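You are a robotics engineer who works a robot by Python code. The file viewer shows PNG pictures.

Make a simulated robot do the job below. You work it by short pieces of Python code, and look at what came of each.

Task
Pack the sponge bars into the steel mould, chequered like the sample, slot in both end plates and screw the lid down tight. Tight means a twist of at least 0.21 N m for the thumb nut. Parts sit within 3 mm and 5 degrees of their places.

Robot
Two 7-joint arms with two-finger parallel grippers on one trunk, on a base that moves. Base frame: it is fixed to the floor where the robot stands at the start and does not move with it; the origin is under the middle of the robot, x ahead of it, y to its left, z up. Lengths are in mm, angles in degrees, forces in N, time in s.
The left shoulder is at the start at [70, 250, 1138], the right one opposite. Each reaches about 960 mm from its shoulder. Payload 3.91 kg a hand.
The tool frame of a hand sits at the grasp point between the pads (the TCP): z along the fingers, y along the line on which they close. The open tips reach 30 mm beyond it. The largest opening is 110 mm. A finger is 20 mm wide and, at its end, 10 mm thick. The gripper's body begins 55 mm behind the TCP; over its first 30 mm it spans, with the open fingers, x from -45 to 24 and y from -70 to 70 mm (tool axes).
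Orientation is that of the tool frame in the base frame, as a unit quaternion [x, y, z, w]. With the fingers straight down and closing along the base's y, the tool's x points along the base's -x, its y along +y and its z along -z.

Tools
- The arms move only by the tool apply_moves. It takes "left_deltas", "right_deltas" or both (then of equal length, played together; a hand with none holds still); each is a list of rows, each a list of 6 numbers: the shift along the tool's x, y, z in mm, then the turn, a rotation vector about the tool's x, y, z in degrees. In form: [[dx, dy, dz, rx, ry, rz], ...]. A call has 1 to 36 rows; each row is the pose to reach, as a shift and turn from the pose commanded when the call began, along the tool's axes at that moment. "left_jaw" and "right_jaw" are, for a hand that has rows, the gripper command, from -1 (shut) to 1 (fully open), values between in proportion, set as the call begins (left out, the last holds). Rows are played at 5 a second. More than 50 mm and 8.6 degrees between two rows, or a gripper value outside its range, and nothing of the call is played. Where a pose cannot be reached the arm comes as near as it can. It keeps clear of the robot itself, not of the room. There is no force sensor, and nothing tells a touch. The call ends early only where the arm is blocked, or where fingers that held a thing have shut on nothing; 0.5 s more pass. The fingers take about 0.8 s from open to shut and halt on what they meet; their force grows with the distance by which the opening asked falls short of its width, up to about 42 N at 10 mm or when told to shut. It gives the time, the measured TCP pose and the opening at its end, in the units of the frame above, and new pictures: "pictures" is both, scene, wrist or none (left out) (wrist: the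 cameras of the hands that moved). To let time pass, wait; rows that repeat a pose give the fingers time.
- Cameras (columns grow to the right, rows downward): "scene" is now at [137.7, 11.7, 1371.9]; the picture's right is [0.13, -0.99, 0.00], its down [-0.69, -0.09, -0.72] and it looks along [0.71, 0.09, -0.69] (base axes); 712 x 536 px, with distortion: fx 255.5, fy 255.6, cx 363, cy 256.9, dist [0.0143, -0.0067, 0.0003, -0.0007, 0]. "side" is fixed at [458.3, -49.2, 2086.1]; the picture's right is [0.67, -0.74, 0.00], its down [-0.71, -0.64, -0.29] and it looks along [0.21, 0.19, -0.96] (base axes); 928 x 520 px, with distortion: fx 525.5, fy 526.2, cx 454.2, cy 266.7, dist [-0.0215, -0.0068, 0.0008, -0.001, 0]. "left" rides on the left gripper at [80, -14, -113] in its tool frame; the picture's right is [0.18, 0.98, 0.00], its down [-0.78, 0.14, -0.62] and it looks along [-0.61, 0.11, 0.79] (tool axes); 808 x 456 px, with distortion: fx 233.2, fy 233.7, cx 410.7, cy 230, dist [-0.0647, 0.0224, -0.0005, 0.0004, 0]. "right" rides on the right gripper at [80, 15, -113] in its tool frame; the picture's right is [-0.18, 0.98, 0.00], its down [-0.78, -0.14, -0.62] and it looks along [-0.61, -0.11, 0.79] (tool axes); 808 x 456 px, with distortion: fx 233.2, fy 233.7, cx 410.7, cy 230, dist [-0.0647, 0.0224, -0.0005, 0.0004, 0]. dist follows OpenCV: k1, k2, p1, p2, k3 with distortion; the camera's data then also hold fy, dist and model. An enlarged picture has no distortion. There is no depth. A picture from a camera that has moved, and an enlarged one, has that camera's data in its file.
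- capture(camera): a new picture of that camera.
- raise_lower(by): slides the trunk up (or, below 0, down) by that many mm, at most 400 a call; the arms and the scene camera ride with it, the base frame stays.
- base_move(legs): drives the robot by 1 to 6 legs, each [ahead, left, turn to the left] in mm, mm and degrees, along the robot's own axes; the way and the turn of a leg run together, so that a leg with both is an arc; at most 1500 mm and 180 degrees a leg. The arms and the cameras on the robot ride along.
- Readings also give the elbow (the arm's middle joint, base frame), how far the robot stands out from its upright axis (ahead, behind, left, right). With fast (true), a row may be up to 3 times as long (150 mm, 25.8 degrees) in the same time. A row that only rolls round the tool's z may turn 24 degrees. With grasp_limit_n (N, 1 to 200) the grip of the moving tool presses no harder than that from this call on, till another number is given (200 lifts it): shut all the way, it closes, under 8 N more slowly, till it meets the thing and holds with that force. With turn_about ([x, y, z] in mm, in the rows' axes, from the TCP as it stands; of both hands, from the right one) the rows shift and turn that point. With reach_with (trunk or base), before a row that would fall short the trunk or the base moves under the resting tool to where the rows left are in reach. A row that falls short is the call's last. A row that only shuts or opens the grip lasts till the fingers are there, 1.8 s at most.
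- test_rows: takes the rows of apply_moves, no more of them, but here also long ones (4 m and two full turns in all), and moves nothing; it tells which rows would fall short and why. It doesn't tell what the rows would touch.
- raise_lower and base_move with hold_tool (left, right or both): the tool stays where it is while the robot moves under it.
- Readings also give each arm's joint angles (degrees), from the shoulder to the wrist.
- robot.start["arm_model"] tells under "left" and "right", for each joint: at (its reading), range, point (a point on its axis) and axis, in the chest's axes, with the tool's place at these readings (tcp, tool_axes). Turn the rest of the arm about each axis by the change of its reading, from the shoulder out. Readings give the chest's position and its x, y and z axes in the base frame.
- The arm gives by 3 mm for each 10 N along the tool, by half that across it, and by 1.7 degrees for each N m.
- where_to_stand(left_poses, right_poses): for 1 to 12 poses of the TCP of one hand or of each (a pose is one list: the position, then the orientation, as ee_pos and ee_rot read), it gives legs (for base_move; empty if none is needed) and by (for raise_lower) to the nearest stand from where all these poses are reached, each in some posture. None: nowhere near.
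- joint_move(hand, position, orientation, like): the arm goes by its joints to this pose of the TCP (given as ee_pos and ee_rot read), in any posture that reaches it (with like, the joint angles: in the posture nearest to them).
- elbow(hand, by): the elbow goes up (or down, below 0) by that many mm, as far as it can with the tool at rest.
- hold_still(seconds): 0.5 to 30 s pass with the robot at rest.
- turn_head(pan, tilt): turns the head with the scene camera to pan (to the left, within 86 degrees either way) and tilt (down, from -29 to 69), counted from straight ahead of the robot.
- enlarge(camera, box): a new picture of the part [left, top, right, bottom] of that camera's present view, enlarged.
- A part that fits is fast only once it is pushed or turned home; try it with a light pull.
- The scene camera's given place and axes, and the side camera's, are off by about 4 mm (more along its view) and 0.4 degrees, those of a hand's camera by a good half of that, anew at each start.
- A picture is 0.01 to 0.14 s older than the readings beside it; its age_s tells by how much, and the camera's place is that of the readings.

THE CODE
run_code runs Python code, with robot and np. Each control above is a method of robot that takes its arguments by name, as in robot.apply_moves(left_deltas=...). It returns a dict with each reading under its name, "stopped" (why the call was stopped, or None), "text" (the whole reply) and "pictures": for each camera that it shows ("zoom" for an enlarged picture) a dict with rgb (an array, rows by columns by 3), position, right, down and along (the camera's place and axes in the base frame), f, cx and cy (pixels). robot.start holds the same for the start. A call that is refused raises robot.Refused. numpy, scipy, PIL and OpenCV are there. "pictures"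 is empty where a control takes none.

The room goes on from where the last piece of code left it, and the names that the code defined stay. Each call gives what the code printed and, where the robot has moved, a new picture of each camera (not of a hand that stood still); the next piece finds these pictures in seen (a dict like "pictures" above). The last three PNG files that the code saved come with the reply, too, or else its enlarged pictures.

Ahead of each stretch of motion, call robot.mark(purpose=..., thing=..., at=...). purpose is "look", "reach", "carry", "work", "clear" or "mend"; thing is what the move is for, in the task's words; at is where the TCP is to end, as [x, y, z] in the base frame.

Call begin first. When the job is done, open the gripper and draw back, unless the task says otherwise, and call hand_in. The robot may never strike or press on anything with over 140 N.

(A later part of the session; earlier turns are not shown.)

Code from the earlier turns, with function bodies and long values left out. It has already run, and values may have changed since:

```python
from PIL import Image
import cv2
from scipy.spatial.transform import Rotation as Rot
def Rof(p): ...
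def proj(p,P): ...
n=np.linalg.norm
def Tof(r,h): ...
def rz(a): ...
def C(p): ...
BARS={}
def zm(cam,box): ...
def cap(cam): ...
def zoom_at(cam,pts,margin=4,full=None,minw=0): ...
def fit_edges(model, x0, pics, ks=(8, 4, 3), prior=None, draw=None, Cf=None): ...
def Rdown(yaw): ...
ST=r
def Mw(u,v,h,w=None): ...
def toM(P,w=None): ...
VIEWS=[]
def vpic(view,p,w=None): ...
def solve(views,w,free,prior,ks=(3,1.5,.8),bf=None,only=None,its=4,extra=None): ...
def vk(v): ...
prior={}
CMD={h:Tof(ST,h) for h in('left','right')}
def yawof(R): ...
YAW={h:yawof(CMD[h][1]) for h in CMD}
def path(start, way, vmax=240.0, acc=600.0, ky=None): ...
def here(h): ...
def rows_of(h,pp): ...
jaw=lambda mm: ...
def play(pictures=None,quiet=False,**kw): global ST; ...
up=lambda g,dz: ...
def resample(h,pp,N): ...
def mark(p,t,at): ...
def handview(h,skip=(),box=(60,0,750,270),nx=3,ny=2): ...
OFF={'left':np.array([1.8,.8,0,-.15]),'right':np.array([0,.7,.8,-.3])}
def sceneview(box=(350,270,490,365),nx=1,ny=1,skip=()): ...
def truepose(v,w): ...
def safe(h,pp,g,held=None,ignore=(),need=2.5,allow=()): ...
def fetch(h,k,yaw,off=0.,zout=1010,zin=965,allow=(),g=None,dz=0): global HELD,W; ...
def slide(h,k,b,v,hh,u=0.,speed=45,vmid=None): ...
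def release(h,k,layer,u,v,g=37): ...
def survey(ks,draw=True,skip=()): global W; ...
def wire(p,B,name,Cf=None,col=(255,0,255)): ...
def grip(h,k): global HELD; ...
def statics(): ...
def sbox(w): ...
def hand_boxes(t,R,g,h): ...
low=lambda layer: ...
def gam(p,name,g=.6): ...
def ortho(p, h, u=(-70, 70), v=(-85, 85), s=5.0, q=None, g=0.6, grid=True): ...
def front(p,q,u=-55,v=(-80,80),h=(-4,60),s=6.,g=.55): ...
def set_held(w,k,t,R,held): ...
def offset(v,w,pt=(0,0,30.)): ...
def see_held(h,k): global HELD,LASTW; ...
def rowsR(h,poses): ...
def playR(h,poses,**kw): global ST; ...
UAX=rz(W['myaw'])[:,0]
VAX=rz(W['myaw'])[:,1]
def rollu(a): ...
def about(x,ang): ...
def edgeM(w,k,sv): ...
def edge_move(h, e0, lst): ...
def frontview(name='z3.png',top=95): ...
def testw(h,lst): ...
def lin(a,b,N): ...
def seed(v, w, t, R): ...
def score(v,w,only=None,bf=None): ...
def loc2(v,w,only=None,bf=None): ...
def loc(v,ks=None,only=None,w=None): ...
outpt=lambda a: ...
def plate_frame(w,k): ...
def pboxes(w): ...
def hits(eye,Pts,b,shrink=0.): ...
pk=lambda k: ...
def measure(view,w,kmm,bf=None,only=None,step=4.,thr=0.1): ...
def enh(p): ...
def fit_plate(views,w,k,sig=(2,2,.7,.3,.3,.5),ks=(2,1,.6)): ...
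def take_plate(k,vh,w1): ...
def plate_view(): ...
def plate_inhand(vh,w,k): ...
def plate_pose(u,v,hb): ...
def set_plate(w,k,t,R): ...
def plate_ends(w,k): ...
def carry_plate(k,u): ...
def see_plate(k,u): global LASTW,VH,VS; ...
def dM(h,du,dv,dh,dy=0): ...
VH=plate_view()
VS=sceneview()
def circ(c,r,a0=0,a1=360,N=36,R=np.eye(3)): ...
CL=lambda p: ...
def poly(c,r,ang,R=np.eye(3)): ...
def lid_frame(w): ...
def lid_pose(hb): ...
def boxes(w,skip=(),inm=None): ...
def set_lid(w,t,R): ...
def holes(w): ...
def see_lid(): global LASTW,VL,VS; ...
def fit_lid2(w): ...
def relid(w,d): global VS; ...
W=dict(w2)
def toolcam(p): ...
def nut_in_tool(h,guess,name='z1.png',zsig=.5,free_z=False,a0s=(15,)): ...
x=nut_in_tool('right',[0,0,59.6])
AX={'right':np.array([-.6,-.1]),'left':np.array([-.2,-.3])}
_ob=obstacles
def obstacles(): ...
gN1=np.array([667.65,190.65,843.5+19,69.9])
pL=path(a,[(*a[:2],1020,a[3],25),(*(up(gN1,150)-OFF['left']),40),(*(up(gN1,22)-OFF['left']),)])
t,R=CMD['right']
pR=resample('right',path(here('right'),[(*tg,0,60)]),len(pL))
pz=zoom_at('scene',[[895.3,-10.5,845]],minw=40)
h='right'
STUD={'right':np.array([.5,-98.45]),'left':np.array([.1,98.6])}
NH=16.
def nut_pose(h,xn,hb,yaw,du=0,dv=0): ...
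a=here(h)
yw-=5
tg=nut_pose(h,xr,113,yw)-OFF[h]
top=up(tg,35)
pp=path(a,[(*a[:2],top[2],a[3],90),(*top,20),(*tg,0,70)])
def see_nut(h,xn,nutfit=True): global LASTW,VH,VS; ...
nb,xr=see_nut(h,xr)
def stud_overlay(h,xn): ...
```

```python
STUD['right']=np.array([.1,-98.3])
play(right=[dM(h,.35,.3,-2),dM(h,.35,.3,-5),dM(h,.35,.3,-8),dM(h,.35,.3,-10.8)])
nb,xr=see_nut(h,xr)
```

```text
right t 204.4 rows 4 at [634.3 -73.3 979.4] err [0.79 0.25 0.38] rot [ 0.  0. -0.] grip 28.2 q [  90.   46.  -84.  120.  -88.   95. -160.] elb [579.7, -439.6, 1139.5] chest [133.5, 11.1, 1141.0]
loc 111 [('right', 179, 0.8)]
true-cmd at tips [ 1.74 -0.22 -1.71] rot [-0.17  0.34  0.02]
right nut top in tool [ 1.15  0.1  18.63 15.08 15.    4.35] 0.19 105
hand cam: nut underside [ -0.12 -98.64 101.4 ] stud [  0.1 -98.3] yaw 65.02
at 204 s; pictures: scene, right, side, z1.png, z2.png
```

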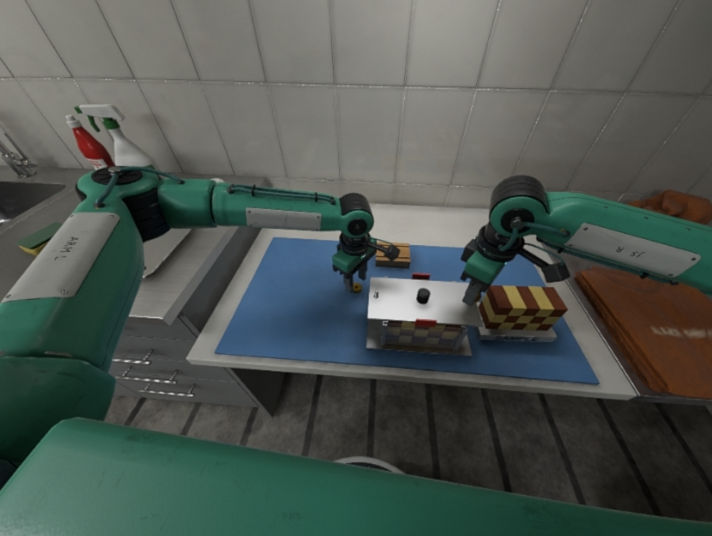

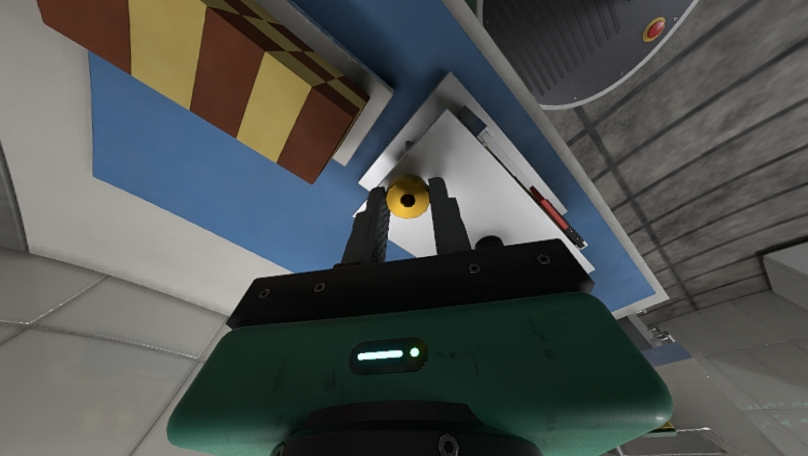

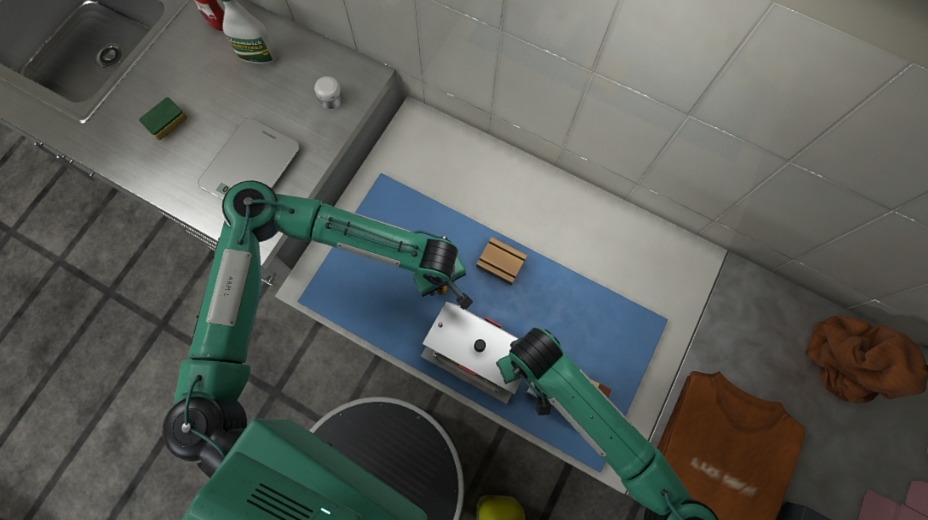

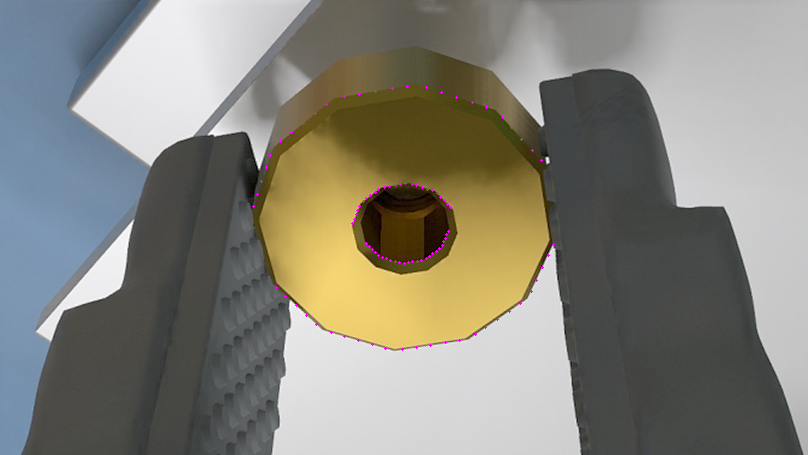

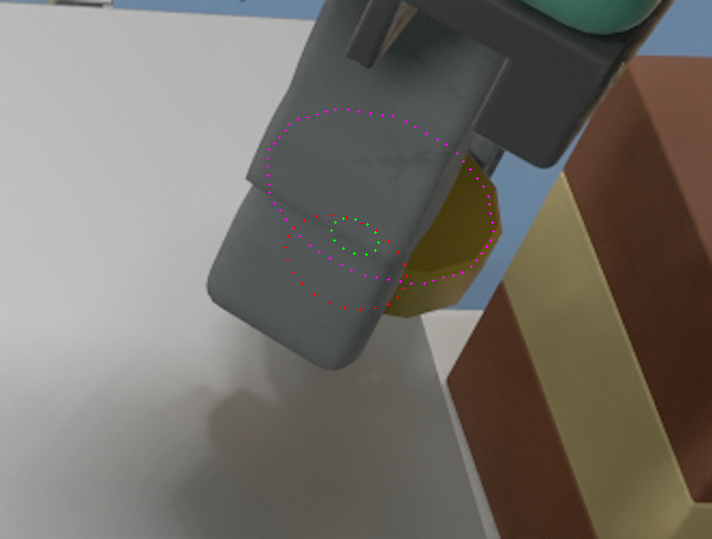

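```python
def allb(w):
    B=pboxes(w);B['sample']=sbox(w)['sample'];return B
REF=[x for x in allb(W) if x not in('P1','P2') and x not in BARS]
def see_nut(h,xn,nutfit=True,draw=True):
    global VH,VS,LASTW,TP
    VH=handview(h,box=(60,0,760,270),nx=3,ny=2);o=OFF[h].copy();OFF[h][2]=(Tof(ST,h)[0][2]+truepose(VH,W)[0][2])/2-CMD[h][0][2]
    w=loc2(VH,W,REF,allb);OFF[h]=o;offset(VH,w);t,R=truepose(VH,w);TP=(t,R)
    if nutfit: xn=nut_in_tool(h,xn[:3],'z1.png',free_z=True,a0s=(xn[3],) if nutfit is True else nutfit)
    bot=t+R@(xn[:3]+[0,0,NH]);print('hand cam: nut underside',toM(bot),'stud',STUD[h],'yaw',round(yawof(R),2))
    if draw:
        VS=sceneview((345,255,500,365));w,sd,info=solve([VS],w,vk(VS),prior,ks=(1.5,.8),only=REF,bf=allb)
        pz=zoom_at('scene',[bot],minw=45);q=vpic(VS,pz,w);im=(255*(pz['rgb']/255.)**.6).astype(np.uint8).copy()
        for X,col in((np.vstack(poly(t+R@(xn[:3]+[0,0,.8]),15,xn[3],R)),(255,0,255)),(circ(Mw(*STUD[h],88.7),4,N=13),(0,255,0))):
            for uv in proj(q,X): cv2.circle(im,(int(round(uv[0])),int(round(uv[1]))),1,col,-1)
        Image.fromarray(im).save('z2.png')
    LASTW=w;return toM(bot),xn
play(right=[dM(h,0,.1,-3),dM(h,0,.1,-6)])
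nb,xr=see_nut(h,xr)
```

```text
right t 205.1 rows 2 at [635.9 -74.5 973.5] err [ 2.42 -1.05  0.48] rot [-0.16  0.04 -0.  ] grip 28.2 q [  89.   45.  -85.  120.  -88.   94. -160.] elb [579.8, -438.8, 1138.5] chest [133.5, 11.3, 1141.0]
loc 141 [('right', 245, 0.89)]
true-cmd at tips [ 2.71 -0.54 -0.11] rot [-0.29  0.29  0.02]
right nut top in tool [ 1.15  0.11 18.64 14.97 15.    4.35] 0.1 97
hand cam: nut underside [  0.74 -99.07  96.99] stud [  0.1 -98.3] yaw 65.03
at 205 s; pictures: scene, right, side, z1.png, z2.png
```

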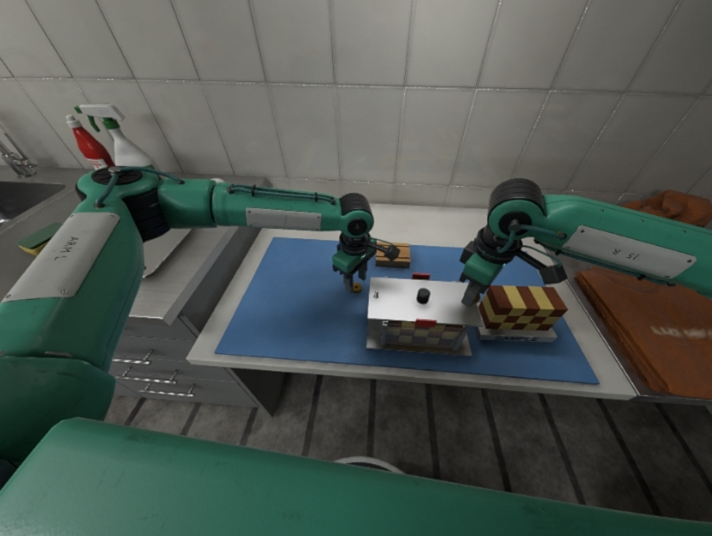

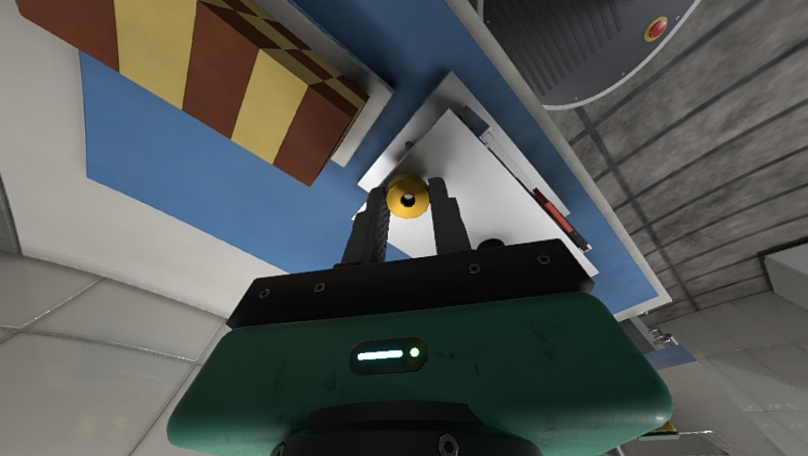

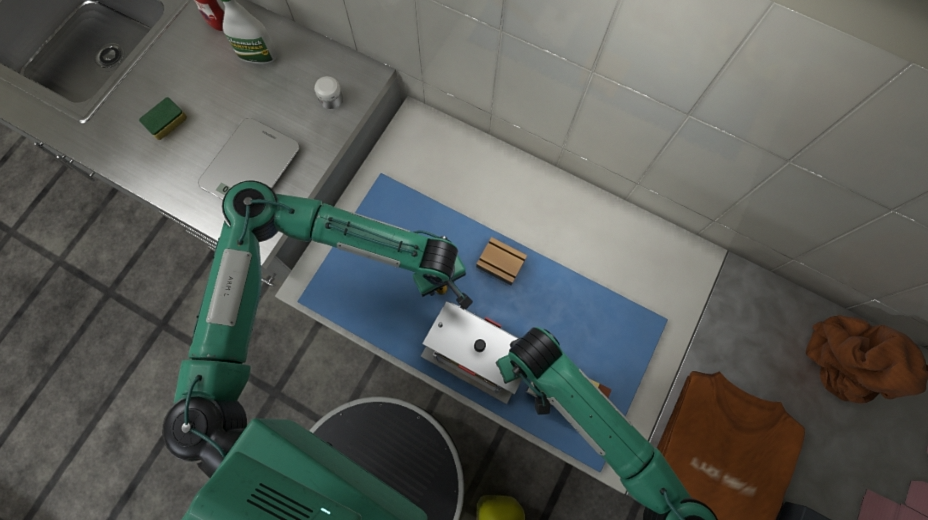

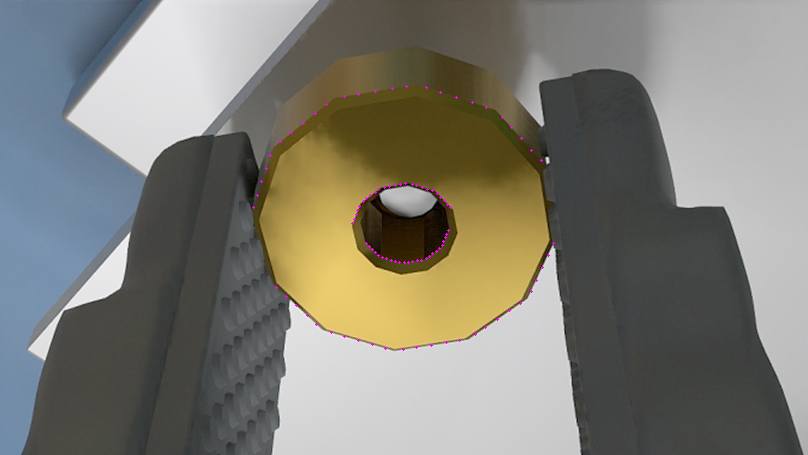

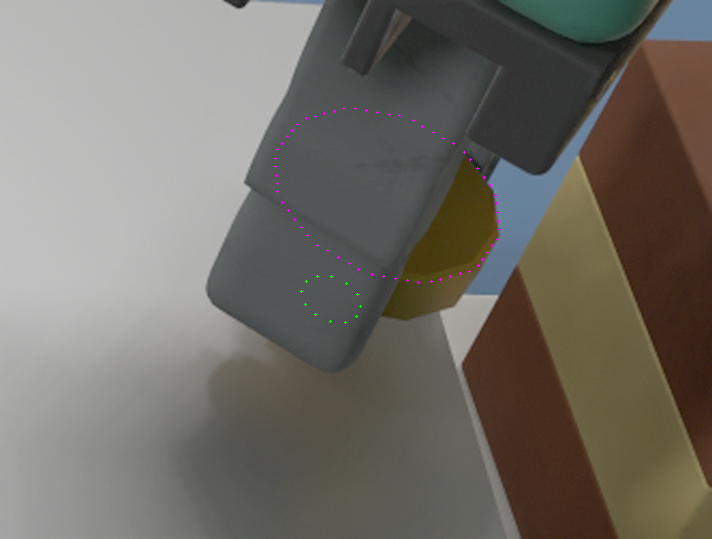

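```python
play(right=[dM(h,0,.1,-3.5),dM(h,0,.1,-7.5)])
nb,xr=see_nut(h,xr)
```

```text
right t 205.8 rows 2 at [634.6 -72.9 968.8] err [1.14 0.45 3.28] rot [-0.1  -0.06 -0.07] grip 27.9 q [  89.   45.  -85.  120.  -89.   94. -160.] elb [580.5, -439.1, 1132.7] chest [132.9, 11.1, 1141.2]
loc 148 [('right', 219, 0.51)]
true-cmd at tips [ 2.23 -0.25  3.45] rot [-0.22  0.02 -0.03]
right nut top in tool [ 1.78  0.03 18.85 11.56 15.    4.36] 0.08 101
hand cam: nut underside [  0.04 -99.12  92.84] stud [  0.1 -98.3] yaw 64.97
at 206 s; pictures: scene, right, side, z1.png, z2.png
```

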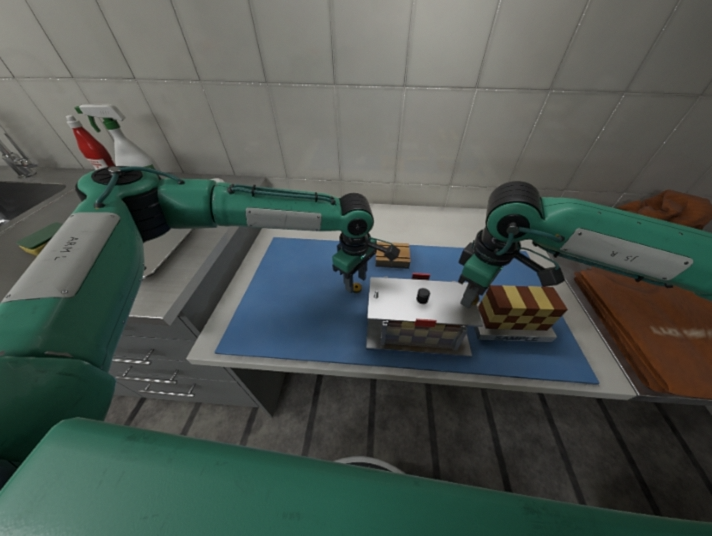

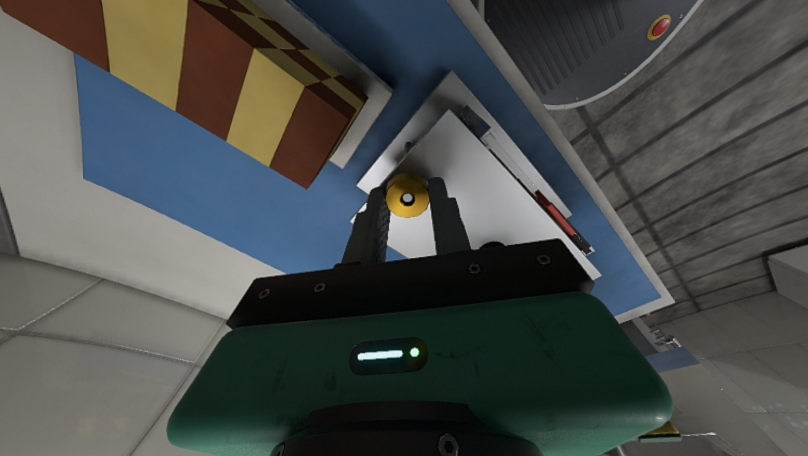

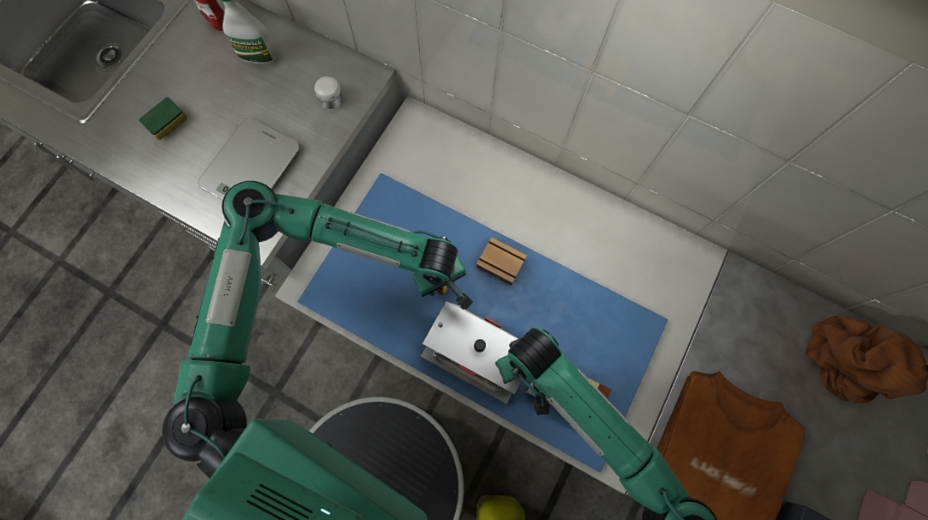

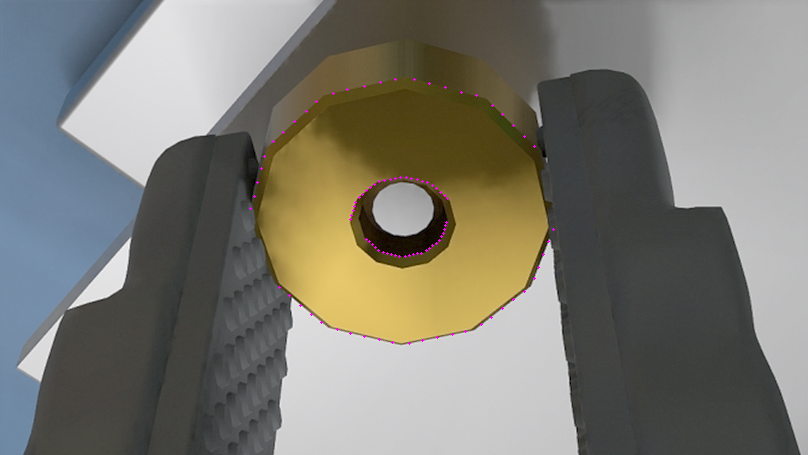

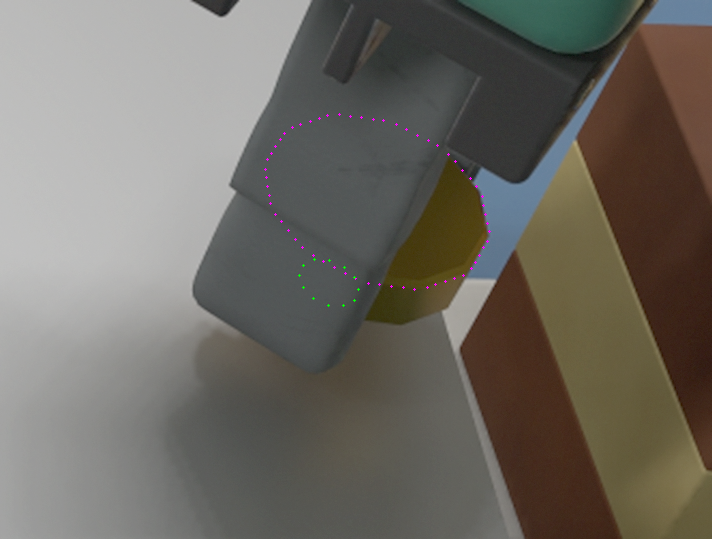

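```python
def spin(h,deg,piv,dz=0.,step=18.,**kw):
    # clockwise from above for deg>0, about the nut's own axis
    global ST
    N=max(1,int(np.ceil(abs(deg)/step)))+(1 if abs(deg)>step else 0);v=np.ones(N)
    if N>2: v[0]=v[-1]=.5
    s=np.cumsum(v)/v.sum();piv=np.array([piv[0],piv[1],0.])
    r=robot.apply_moves(**{h+'_deltas':[[0,0,float(dz*x),0,0,float(deg*x)] for x in s]},turn_about=[float(x) for x in piv],**kw);ST=r
    t,R=CMD[h];R1=R@rz(deg);CMD[h]=(t+R@(piv+[0,0,dz])-R1@piv,R1);YAW[h]-=deg;tm,Rm=Tof(r,h)
    print(h,'t',r['time'],'yaw',round(YAW[h],1),'err',tm-CMD[h][0],'rot',np.degrees(Rot.from_matrix(Rm@R1.T).as_rotvec()),'grip',r[h+'_grip_width'],'q',np.round(r[h+'_joint angles']))
    if r['stopped']: print('STOPPED',r['stopped'],r['text']);raise RuntimeError('stopped')
mark("work","thumb nut",here(h))
spin(h,120,xr[:2]-AX[h])
nb,xr=see_nut(h,xr,nutfit=(0,5,10,15,20,25))
```

```text
right t 207.9 yaw -55.0 err [ 2.81 -1.33  3.28] rot [-0.1   0.05  0.23] grip 27.4 q [ 90.  46. -86. 121. -88.  93. -41.]
loc 37 [('right', 65, 0.83)]
true-cmd at tips [2.54 1.29 2.66] rot [0.06 0.12 0.22]
right nut top in tool [ 1.94  0.06 18.36  8.24 15.    4.37] 0.22 94
hand cam: nut underside [  0.34 -98.51  92.55] stud [  0.1 -98.3] yaw -54.78
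at 208 s; pictures: scene, right, side, z1.png, z2.png
```

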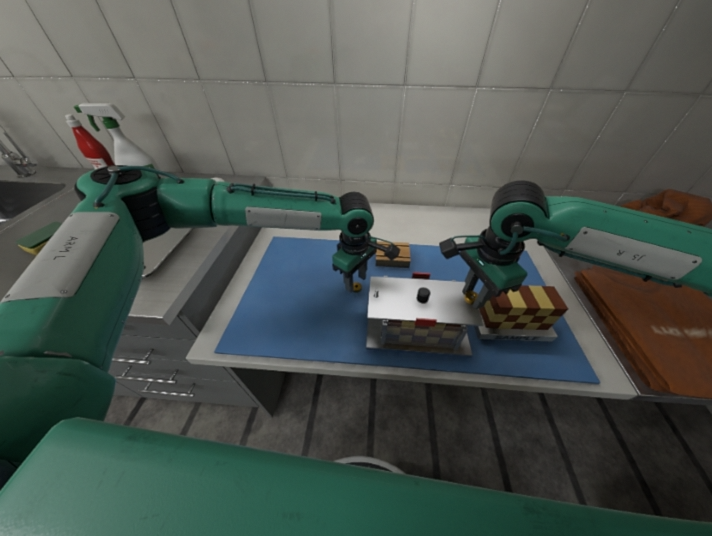

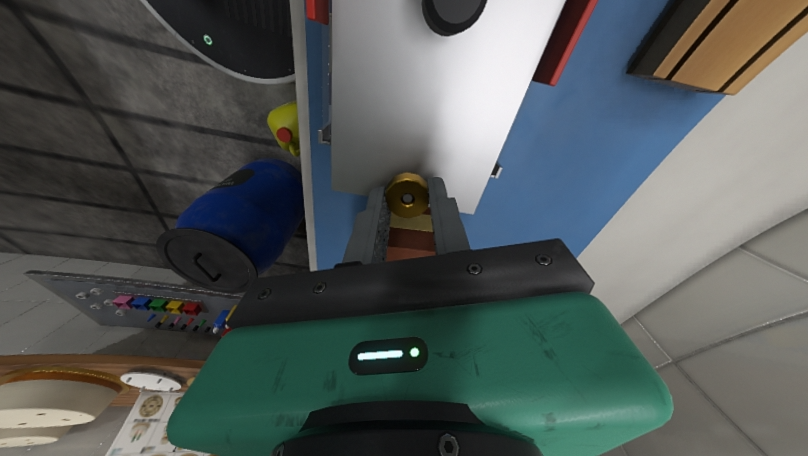

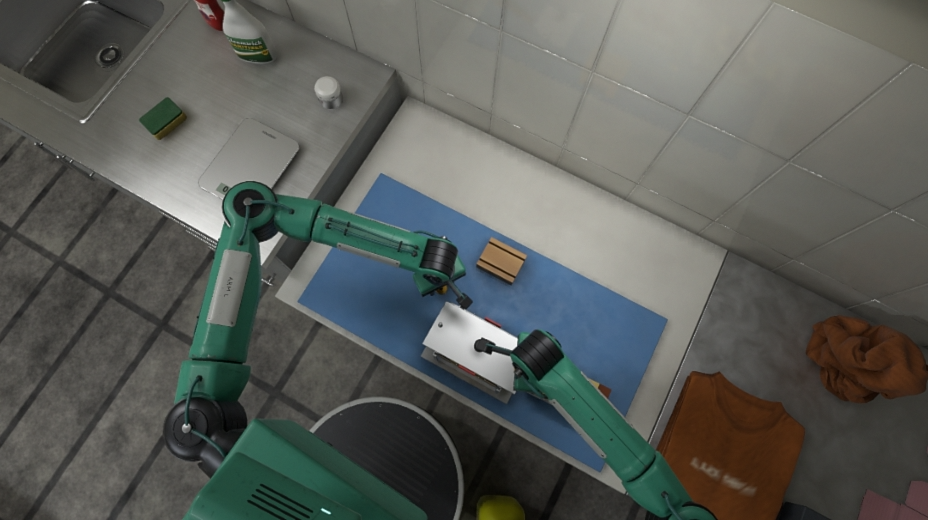

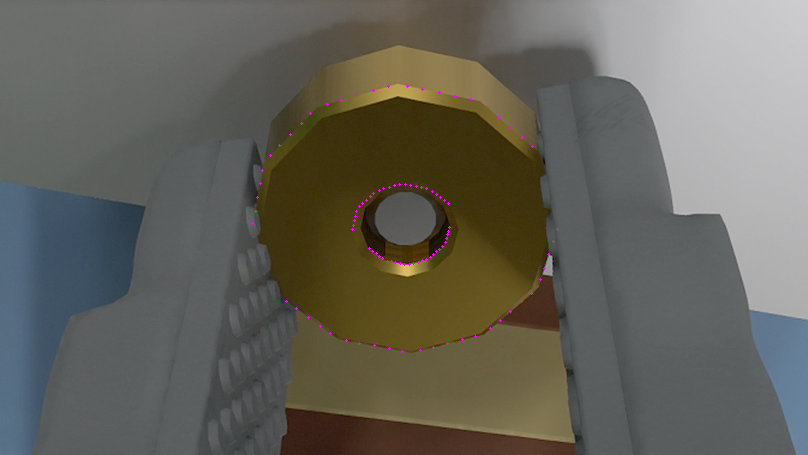

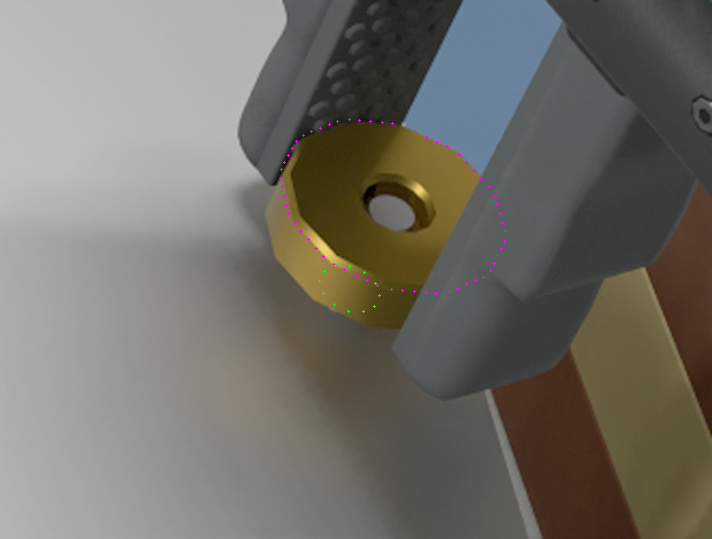

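```python
def nut_shape(x): return poly(x[:3]+[0,0,.8],15,x[3])[3:9]+[poly(x[:3]+[0,0,9.3],15,x[3])[i] for i in(10,11,0)]
def top_view(p,xn,s=24,r=18,g=.7):
    q=toolcam(p);a=np.arange(-r,r,1/s);Y,X=np.meshgrid(a,-a);P_=np.stack([X+xn[0],Y+xn[1],X*0+xn[2]],-1).reshape(-1,3)
    c=(P_-q['position'])@Rof(q).T;uv=(c[:,:2]/c[:,2:]*q['f']+[q['cx'],q['cy']]).reshape(len(a),len(a),2).astype(np.float32)
    return (255*(cv2.remap(p['rgb'],uv[...,0],uv[...,1],cv2.INTER_CUBIC)/255.)**g).astype(np.uint8)
def stud_depth(p,xn,d0=2.):
    x0=np.r_[xn[:4]]
    x,e,m=fit_edges(lambda x,eye:(lambda x:poly(x[:3]+[0,0,.8],15,x[3])[3:9]),x0,[p],ks=(3,2),Cf=toolcam,prior=lambda x:(x-x0)/np.array([3,3,.01,10]))
    best=None
    for dd in(d0-.7,d0,d0+.7):
        y,e2,m2=fit_edges(lambda y,eye:(lambda y:[circ([x[0],x[1]+y[2],x[2]+y[0]],y[1],70,290)]),[dd,3.1,0],[p],ks=(3,2,1.5),Cf=toolcam,prior=lambda y:np.array([(y[1]-3.1)/.01]))
        if best is None or m2/(e2+.2)>best[2]/(best[1]+.2): best=(y,e2,m2)
    print('nut',x,round(e,2),'stud tip below nut top',best[0],round(best[1],2),best[2]);return x,best[0][0]
rv=[v for v in VIEWS if v['cam']=='right'][-2:];ims=[]
for v,xn in zip(rv,(np.array([1.78,.03,18.85,11.56]),np.array([1.94,.06,18.85,8.24]))):
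    x,d=stud_depth(v['pics'][3],xn);ims.append(top_view(v['pics'][3],x,s=14))
Image.fromarray(np.hstack(ims)).save('z1.png')
gam(zm('right',[380,175,435,220]),'z2.png');gam(zoom_at('scene',[Mw(0,-98.5,100)],minw=24),'z3.png')
```

```text
nut [ 1.78  0.01 18.85 11.79] 0.07 stud tip below nut top [2.84 3.1  0.  ] 0.21 37
nut [ 1.63  0.07 18.85  8.55] 0.17 stud tip below nut top [ 2.62  3.1  -0.11] 0.07 35
at 208 s; pictures: z1.png, z2.png, z3.png
```

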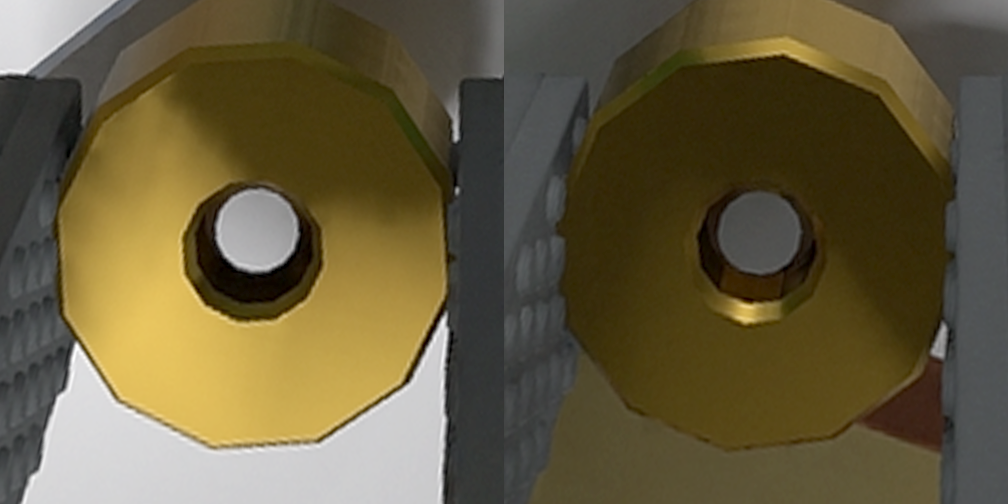

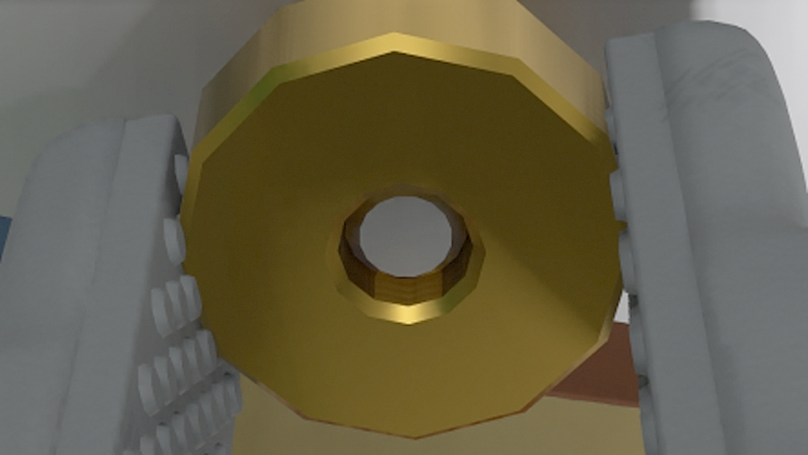

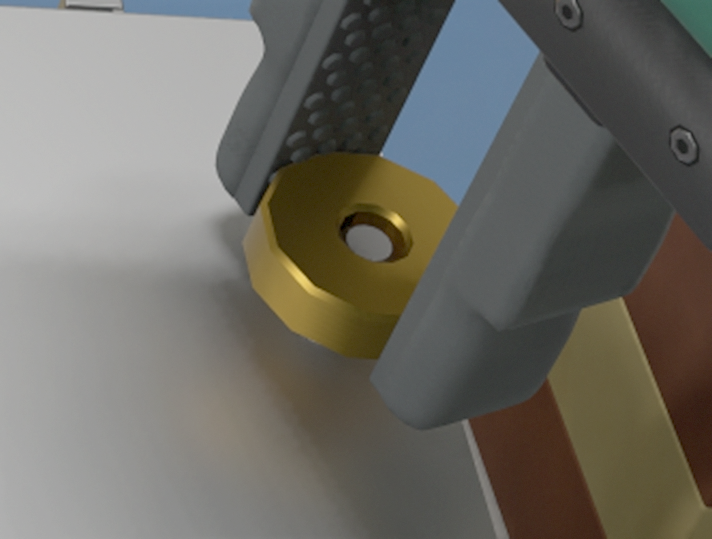

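```python
spin(h,195,np.array([1.7,.05])-AX[h])
nb,xr=see_nut(h,xr,nutfit=(0,5,10,15,20,25))
x_,d=stud_depth(VH['pics'][3],xr,2.)
gam(zoom_at('scene',[Mw(0,-98.5,100)],minw=24),'z3.png')
```

```text
right t 210.7 yaw -250.0 err [1.65 0.59 2.28] rot [-0.31  0.36  0.04] grip 27.4 q [ 92.  45. -88. 120. -88.  92. 155.]
loc 71 [('right', 92, 0.31)]
true-cmd at tips [2.53 0.85 1.61] rot [-0.37  0.33  0.04]
right nut top in tool [ 1.87  0.1  18.32  7.44 15.    4.36] 0.21 97
hand cam: nut underside [  0.15 -98.16  91.53] stud [  0.1 -98.3] yaw 110.04
nut [ 1.95  0.06 18.32  8.11] 0.13 stud tip below nut top [1.6  3.1  0.04] 0.21 36
at 211 s; pictures: scene, right, side, z1.png, z2.png, z3.png
```

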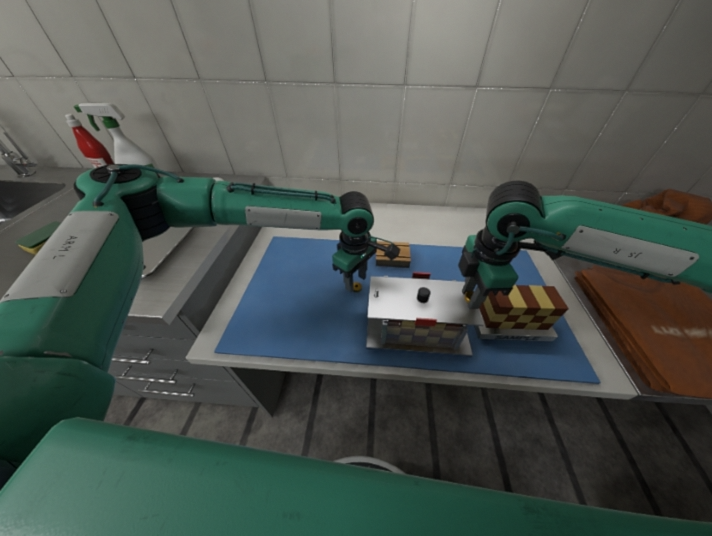

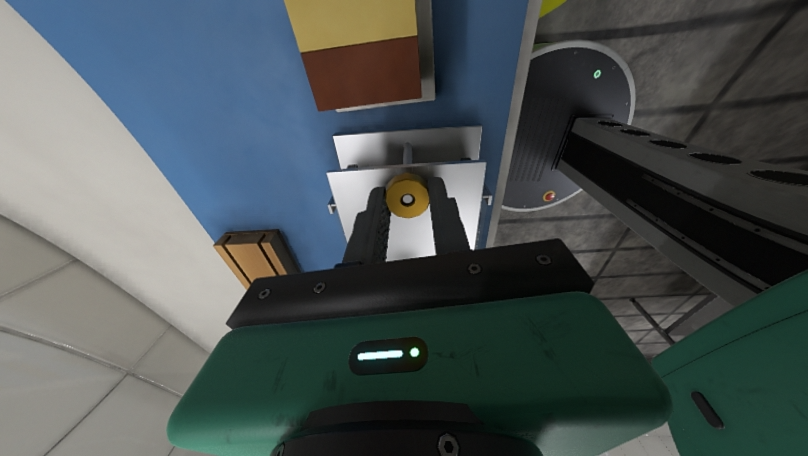

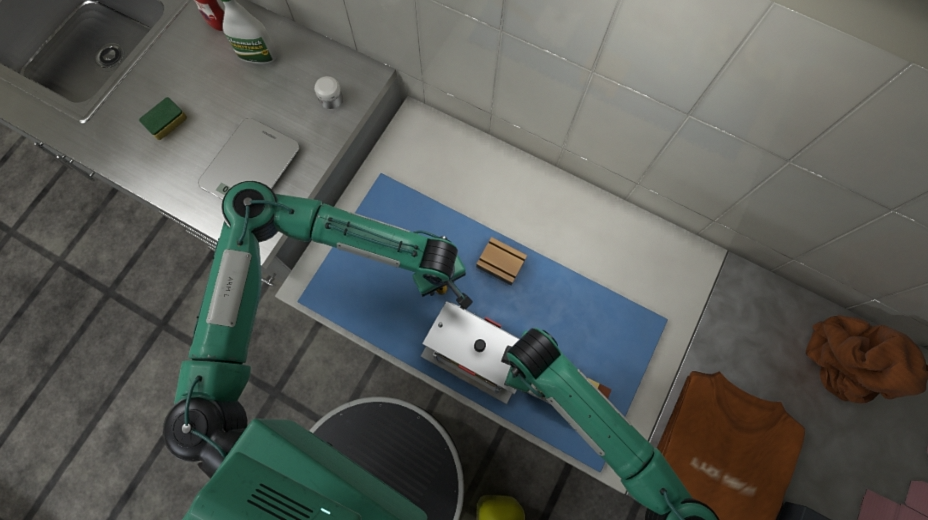

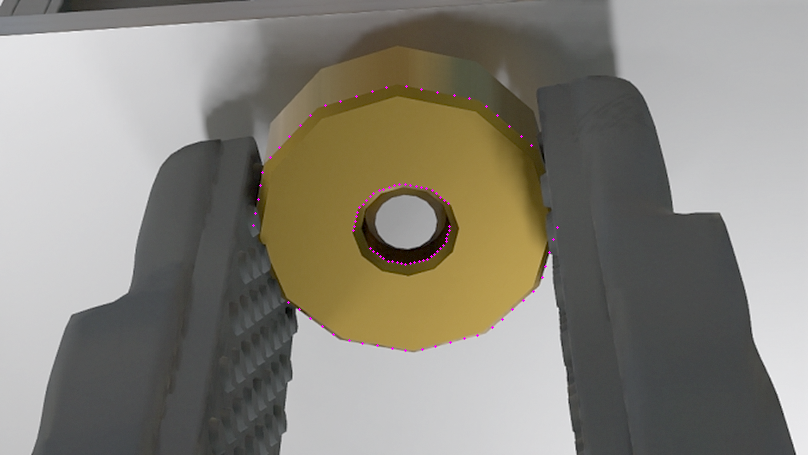

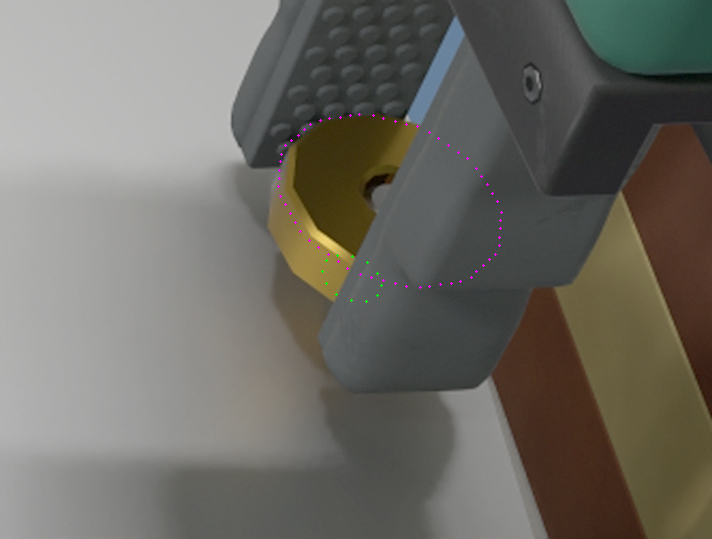

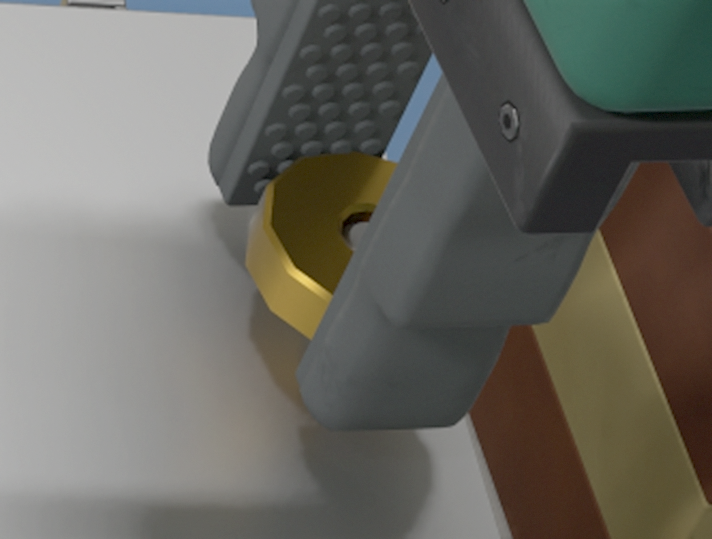

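```python
OAX={'right':np.array([2.3,.6]),'left':np.array([1.9,1.1])}
def rewind(h,xn,deg,dz=0.,shift=None):
    deg=deg-((xn[3]+deg-15)%30)          # ends with the flats square to the pads
    a=here(h);b_=a.copy();b_[2]+=dz;b_[3]+=deg
    if shift is not None: b_[:2]+=shift
    N=int(np.ceil(deg/23))+1;v=np.ones(N);v[0]=v[-1]=.5;s=np.r_[0,0,np.cumsum(v)/v.sum()]
    mark("reach","thumb nut",b_);play(**{h:[a+(b_-a)*x for x in s],h+'_jaw':jaw(40)})
rewind(h,np.r_[xr[:3],8.],318,dz=2.,shift=Mw(.1,-98.4,0)[:2]-OAX[h]-here(h)[:2])
xr=nut_in_tool(h,[-.6,0,18.7],'z1.png',free_z=True,a0s=(5,10,15,20,25))
assert n(xr[:2]-AX[h])<1.6 and 16.5<xr[2]<21
play(right=[here(h)],right_jaw=-1,grasp_limit_n=16)
xr=nut_in_tool(h,xr[:3],'z1.png',free_z=True,a0s=(xr[3],))
mark("work","thumb nut",up(here(h),-1.2))
spin(h,315,xr[:2]-AX[h],dz=1.25,step=23)
nb,xr=see_nut(h,xr,nutfit=(0,5,10,15,20,25))
x_,d=stud_depth(VH['pics'][3],xr,.5)
```

```text
right t 214.8 rows 17 at [633.9 -74.2 966.9] err [ 1.39  0.9  -0.62] rot [-0.11  0.2   0.13] grip 40.3 q [  89.   46.  -85.  121.  -88.   94. -152.] elb [578.4, -439.5, 1134.6] chest [133.2, 11.9, 1136.6]
right nut top in tool [-0.52  0.45 17.85 14.92 15.    4.36] 0.17 105
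right t 215.9 rows 1 at [633.7 -74.  967.2] err [ 1.19  1.1  -0.32] rot [-0.06  0.36 -0.03] grip 28.5 q [  89.   46.  -85.  120.  -88.   94. -152.] elb [578.4, -439.5, 1134.6] chest [133.2, 11.7, 1136.6]
right nut top in tool [-0.46  0.12 18.   14.77 15.    4.36] 0.21 99
right t 219.3 yaw -258.0 err [ 2.37 -0.69 -0.17] rot [-0.28  0.38 -0.07] grip 28.1 q [ 91.  46. -88. 120. -88.  92. 163.]
loc 77 [('right', 119, 0.58)]
true-cmd at tips [ 2.63 -0.88  0.26] rot [-0.15  0.47 -0.14]
right nut top in tool [-0.56  0.15 17.84 16.53 15.    4.36] 0.22 102
hand cam: nut underside [ -0.13 -99.15  91.41] stud [  0.1 -98.3] yaw 101.86
nut [-0.49  0.06 17.84 16.24] 0.12 stud tip below nut top [0.5  3.1  0.08] 0.27 37
at 222 s; pictures: scene, right, side, z1.png, z2.png
```

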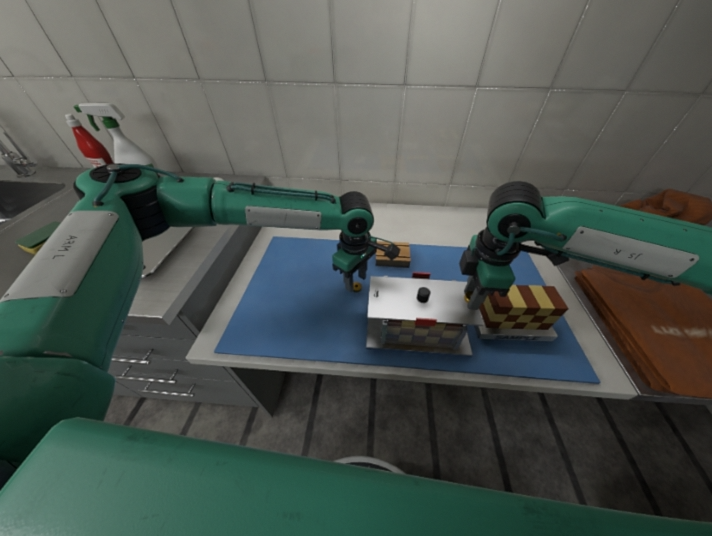

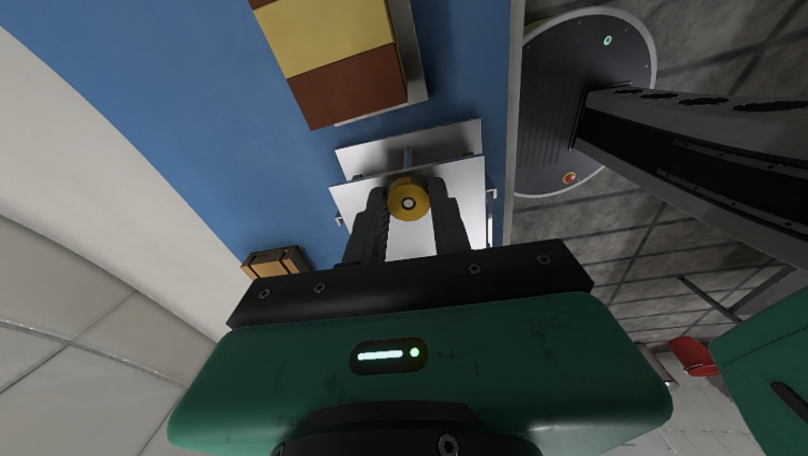

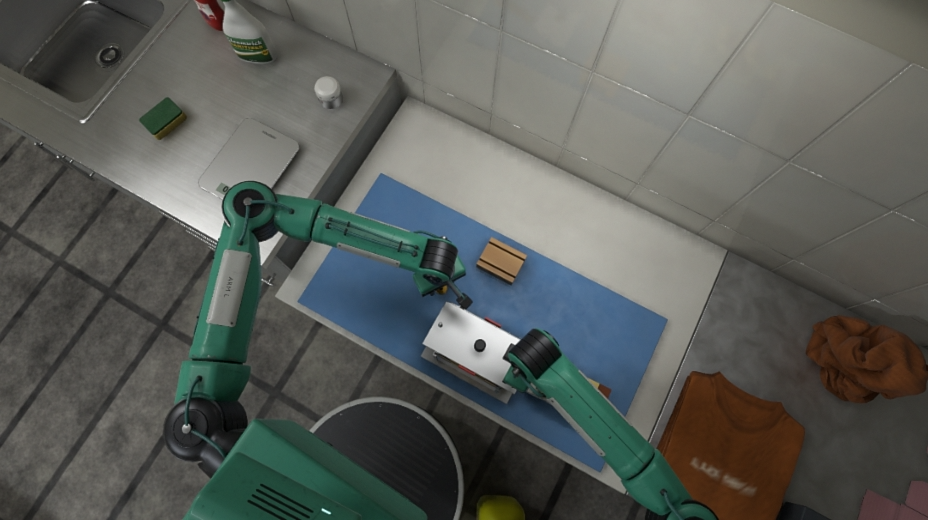

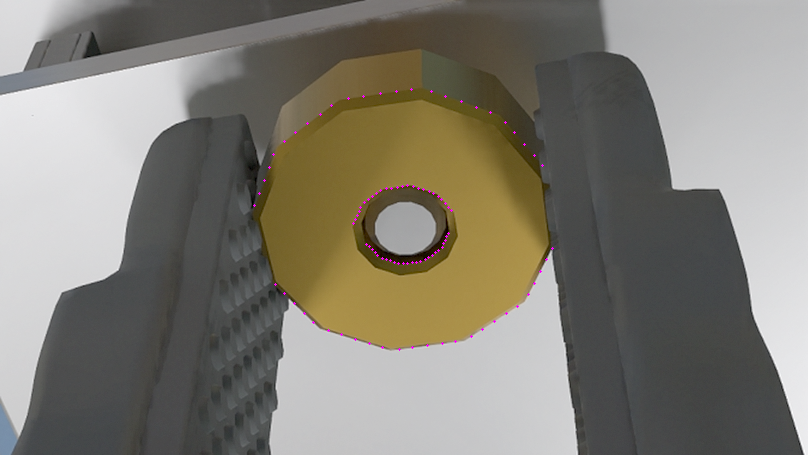

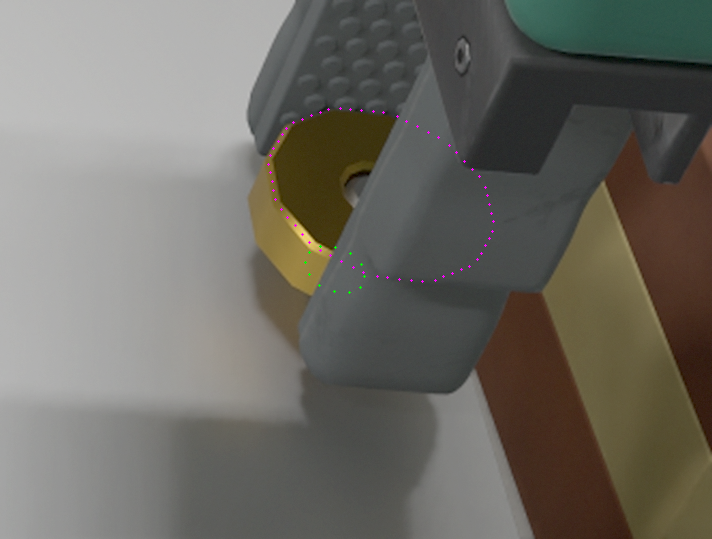

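```python
def lid_state(draw=None):
    vs=sceneview((345,255,500,365));w,sd,info=solve([vs],W,vk(vs),prior,ks=(1.5,.8),only=[k for k in REF if k!='lid'],bf=allb)
    pb=zoom_at('scene',[Mw(-54,v,h_) for v in(-118,118) for h_ in(60,100)],margin=1)
    im=front(pb,vpic(vs,pb,w),u=-54.,v=(-120,120),h=(66,100),s=4)
    vs['pics'].append(pb);w,sd,info=solve([vs],w,['Lh','Lru'],{},ks=(1.5,.7),only=['lid'],bf=allb);print('lid h, tilt',round(w['Lh'],2),round(w['Lru'],2),info);return im
IMS=[lid_state()]
def stroke(h,xn,deg,d0,back=318,force=16,dzb=0.):
    rewind(h,xn,back,dz=dzb,shift=(CMD[h][1]@np.r_[xn[:2]-AX[h],0])[:2] if n(xn[:2]-AX[h])>.7 else None)
    xn=nut_in_tool(h,np.r_[AX[h],xn[2]+dzb],'z1.png',free_z=True,a0s=(5,10,15,20,25))
    assert n(xn[:2]-AX[h])<2 and 16<xn[2]<21.5
    play(**{h:[here(h)],h+'_jaw':-1},grasp_limit_n=force,quiet=True)
    xn=nut_in_tool(h,xn[:3],'z1.png',free_z=True,a0s=(xn[3],))
    return turn(h,xn,deg,d0)
def turn(h,xn,deg,d0,step=23):
    mark("work","thumb nut",up(here(h),-deg/288))
    spin(h,deg,xn[:2]-AX[h],dz=deg/288,step=step)
    nb,xn=see_nut(h,xn,nutfit=(0,5,10,15,20,25))
    x_,d=stud_depth(VH['pics'][3],xn,d0);return xn,d
xr,d=stroke(h,xr,315,-.6,back=330,dzb=.7)
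IMS.append(lid_state());Image.fromarray(np.vstack(IMS)).save('z3.png')
```

```text
lid h, tilt 86.18 0.1 [('scene', 60, 0.44)]
right t 229.8 rows 18 at [635.5 -75.8 967. ] err [ 3.07 -0.89  0.03] rot [ 0.03  0.16 -0.1 ] grip 40.1 q [  88.   46.  -85.  121.  -89.   94. -166.] elb [576.1, -442.9, 1135.2] chest [133.8, 11.6, 1139.4]
right nut top in tool [-0.27  0.67 19.36 15.61 15.    4.35] 0.05 105
right nut top in tool [-0.22  0.14 18.71 15.57 15.    4.35] 0.23 104
right t 234.6 yaw -244.5 err [ 2.77 -0.06  0.53] rot [-0.04  0.16  0.01] grip 27.4 q [ 92.  46. -88. 121. -88.  92. 149.]
loc 72 [('right', 91, 0.29)]
true-cmd at tips [ 2.75  0.61 -0.38] rot [-0.17  0.1  -0.07]
right nut top in tool [-0.03  0.06 18.85  7.44 15.    4.36] 0.12 87
hand cam: nut underside [  0.18 -98.05  89.37] stud [  0.1 -98.3] yaw 115.4
nut [ 0.07  0.02 18.85  7.27] 0.08 stud tip below nut top [-0.5   3.1   0.04] 0.26 37
lid h, tilt 86.24 0.13 [('scene', 57, 0.47)]
at 239 s; pictures: scene, right, side, z1.png, z2.png, z3.png
```

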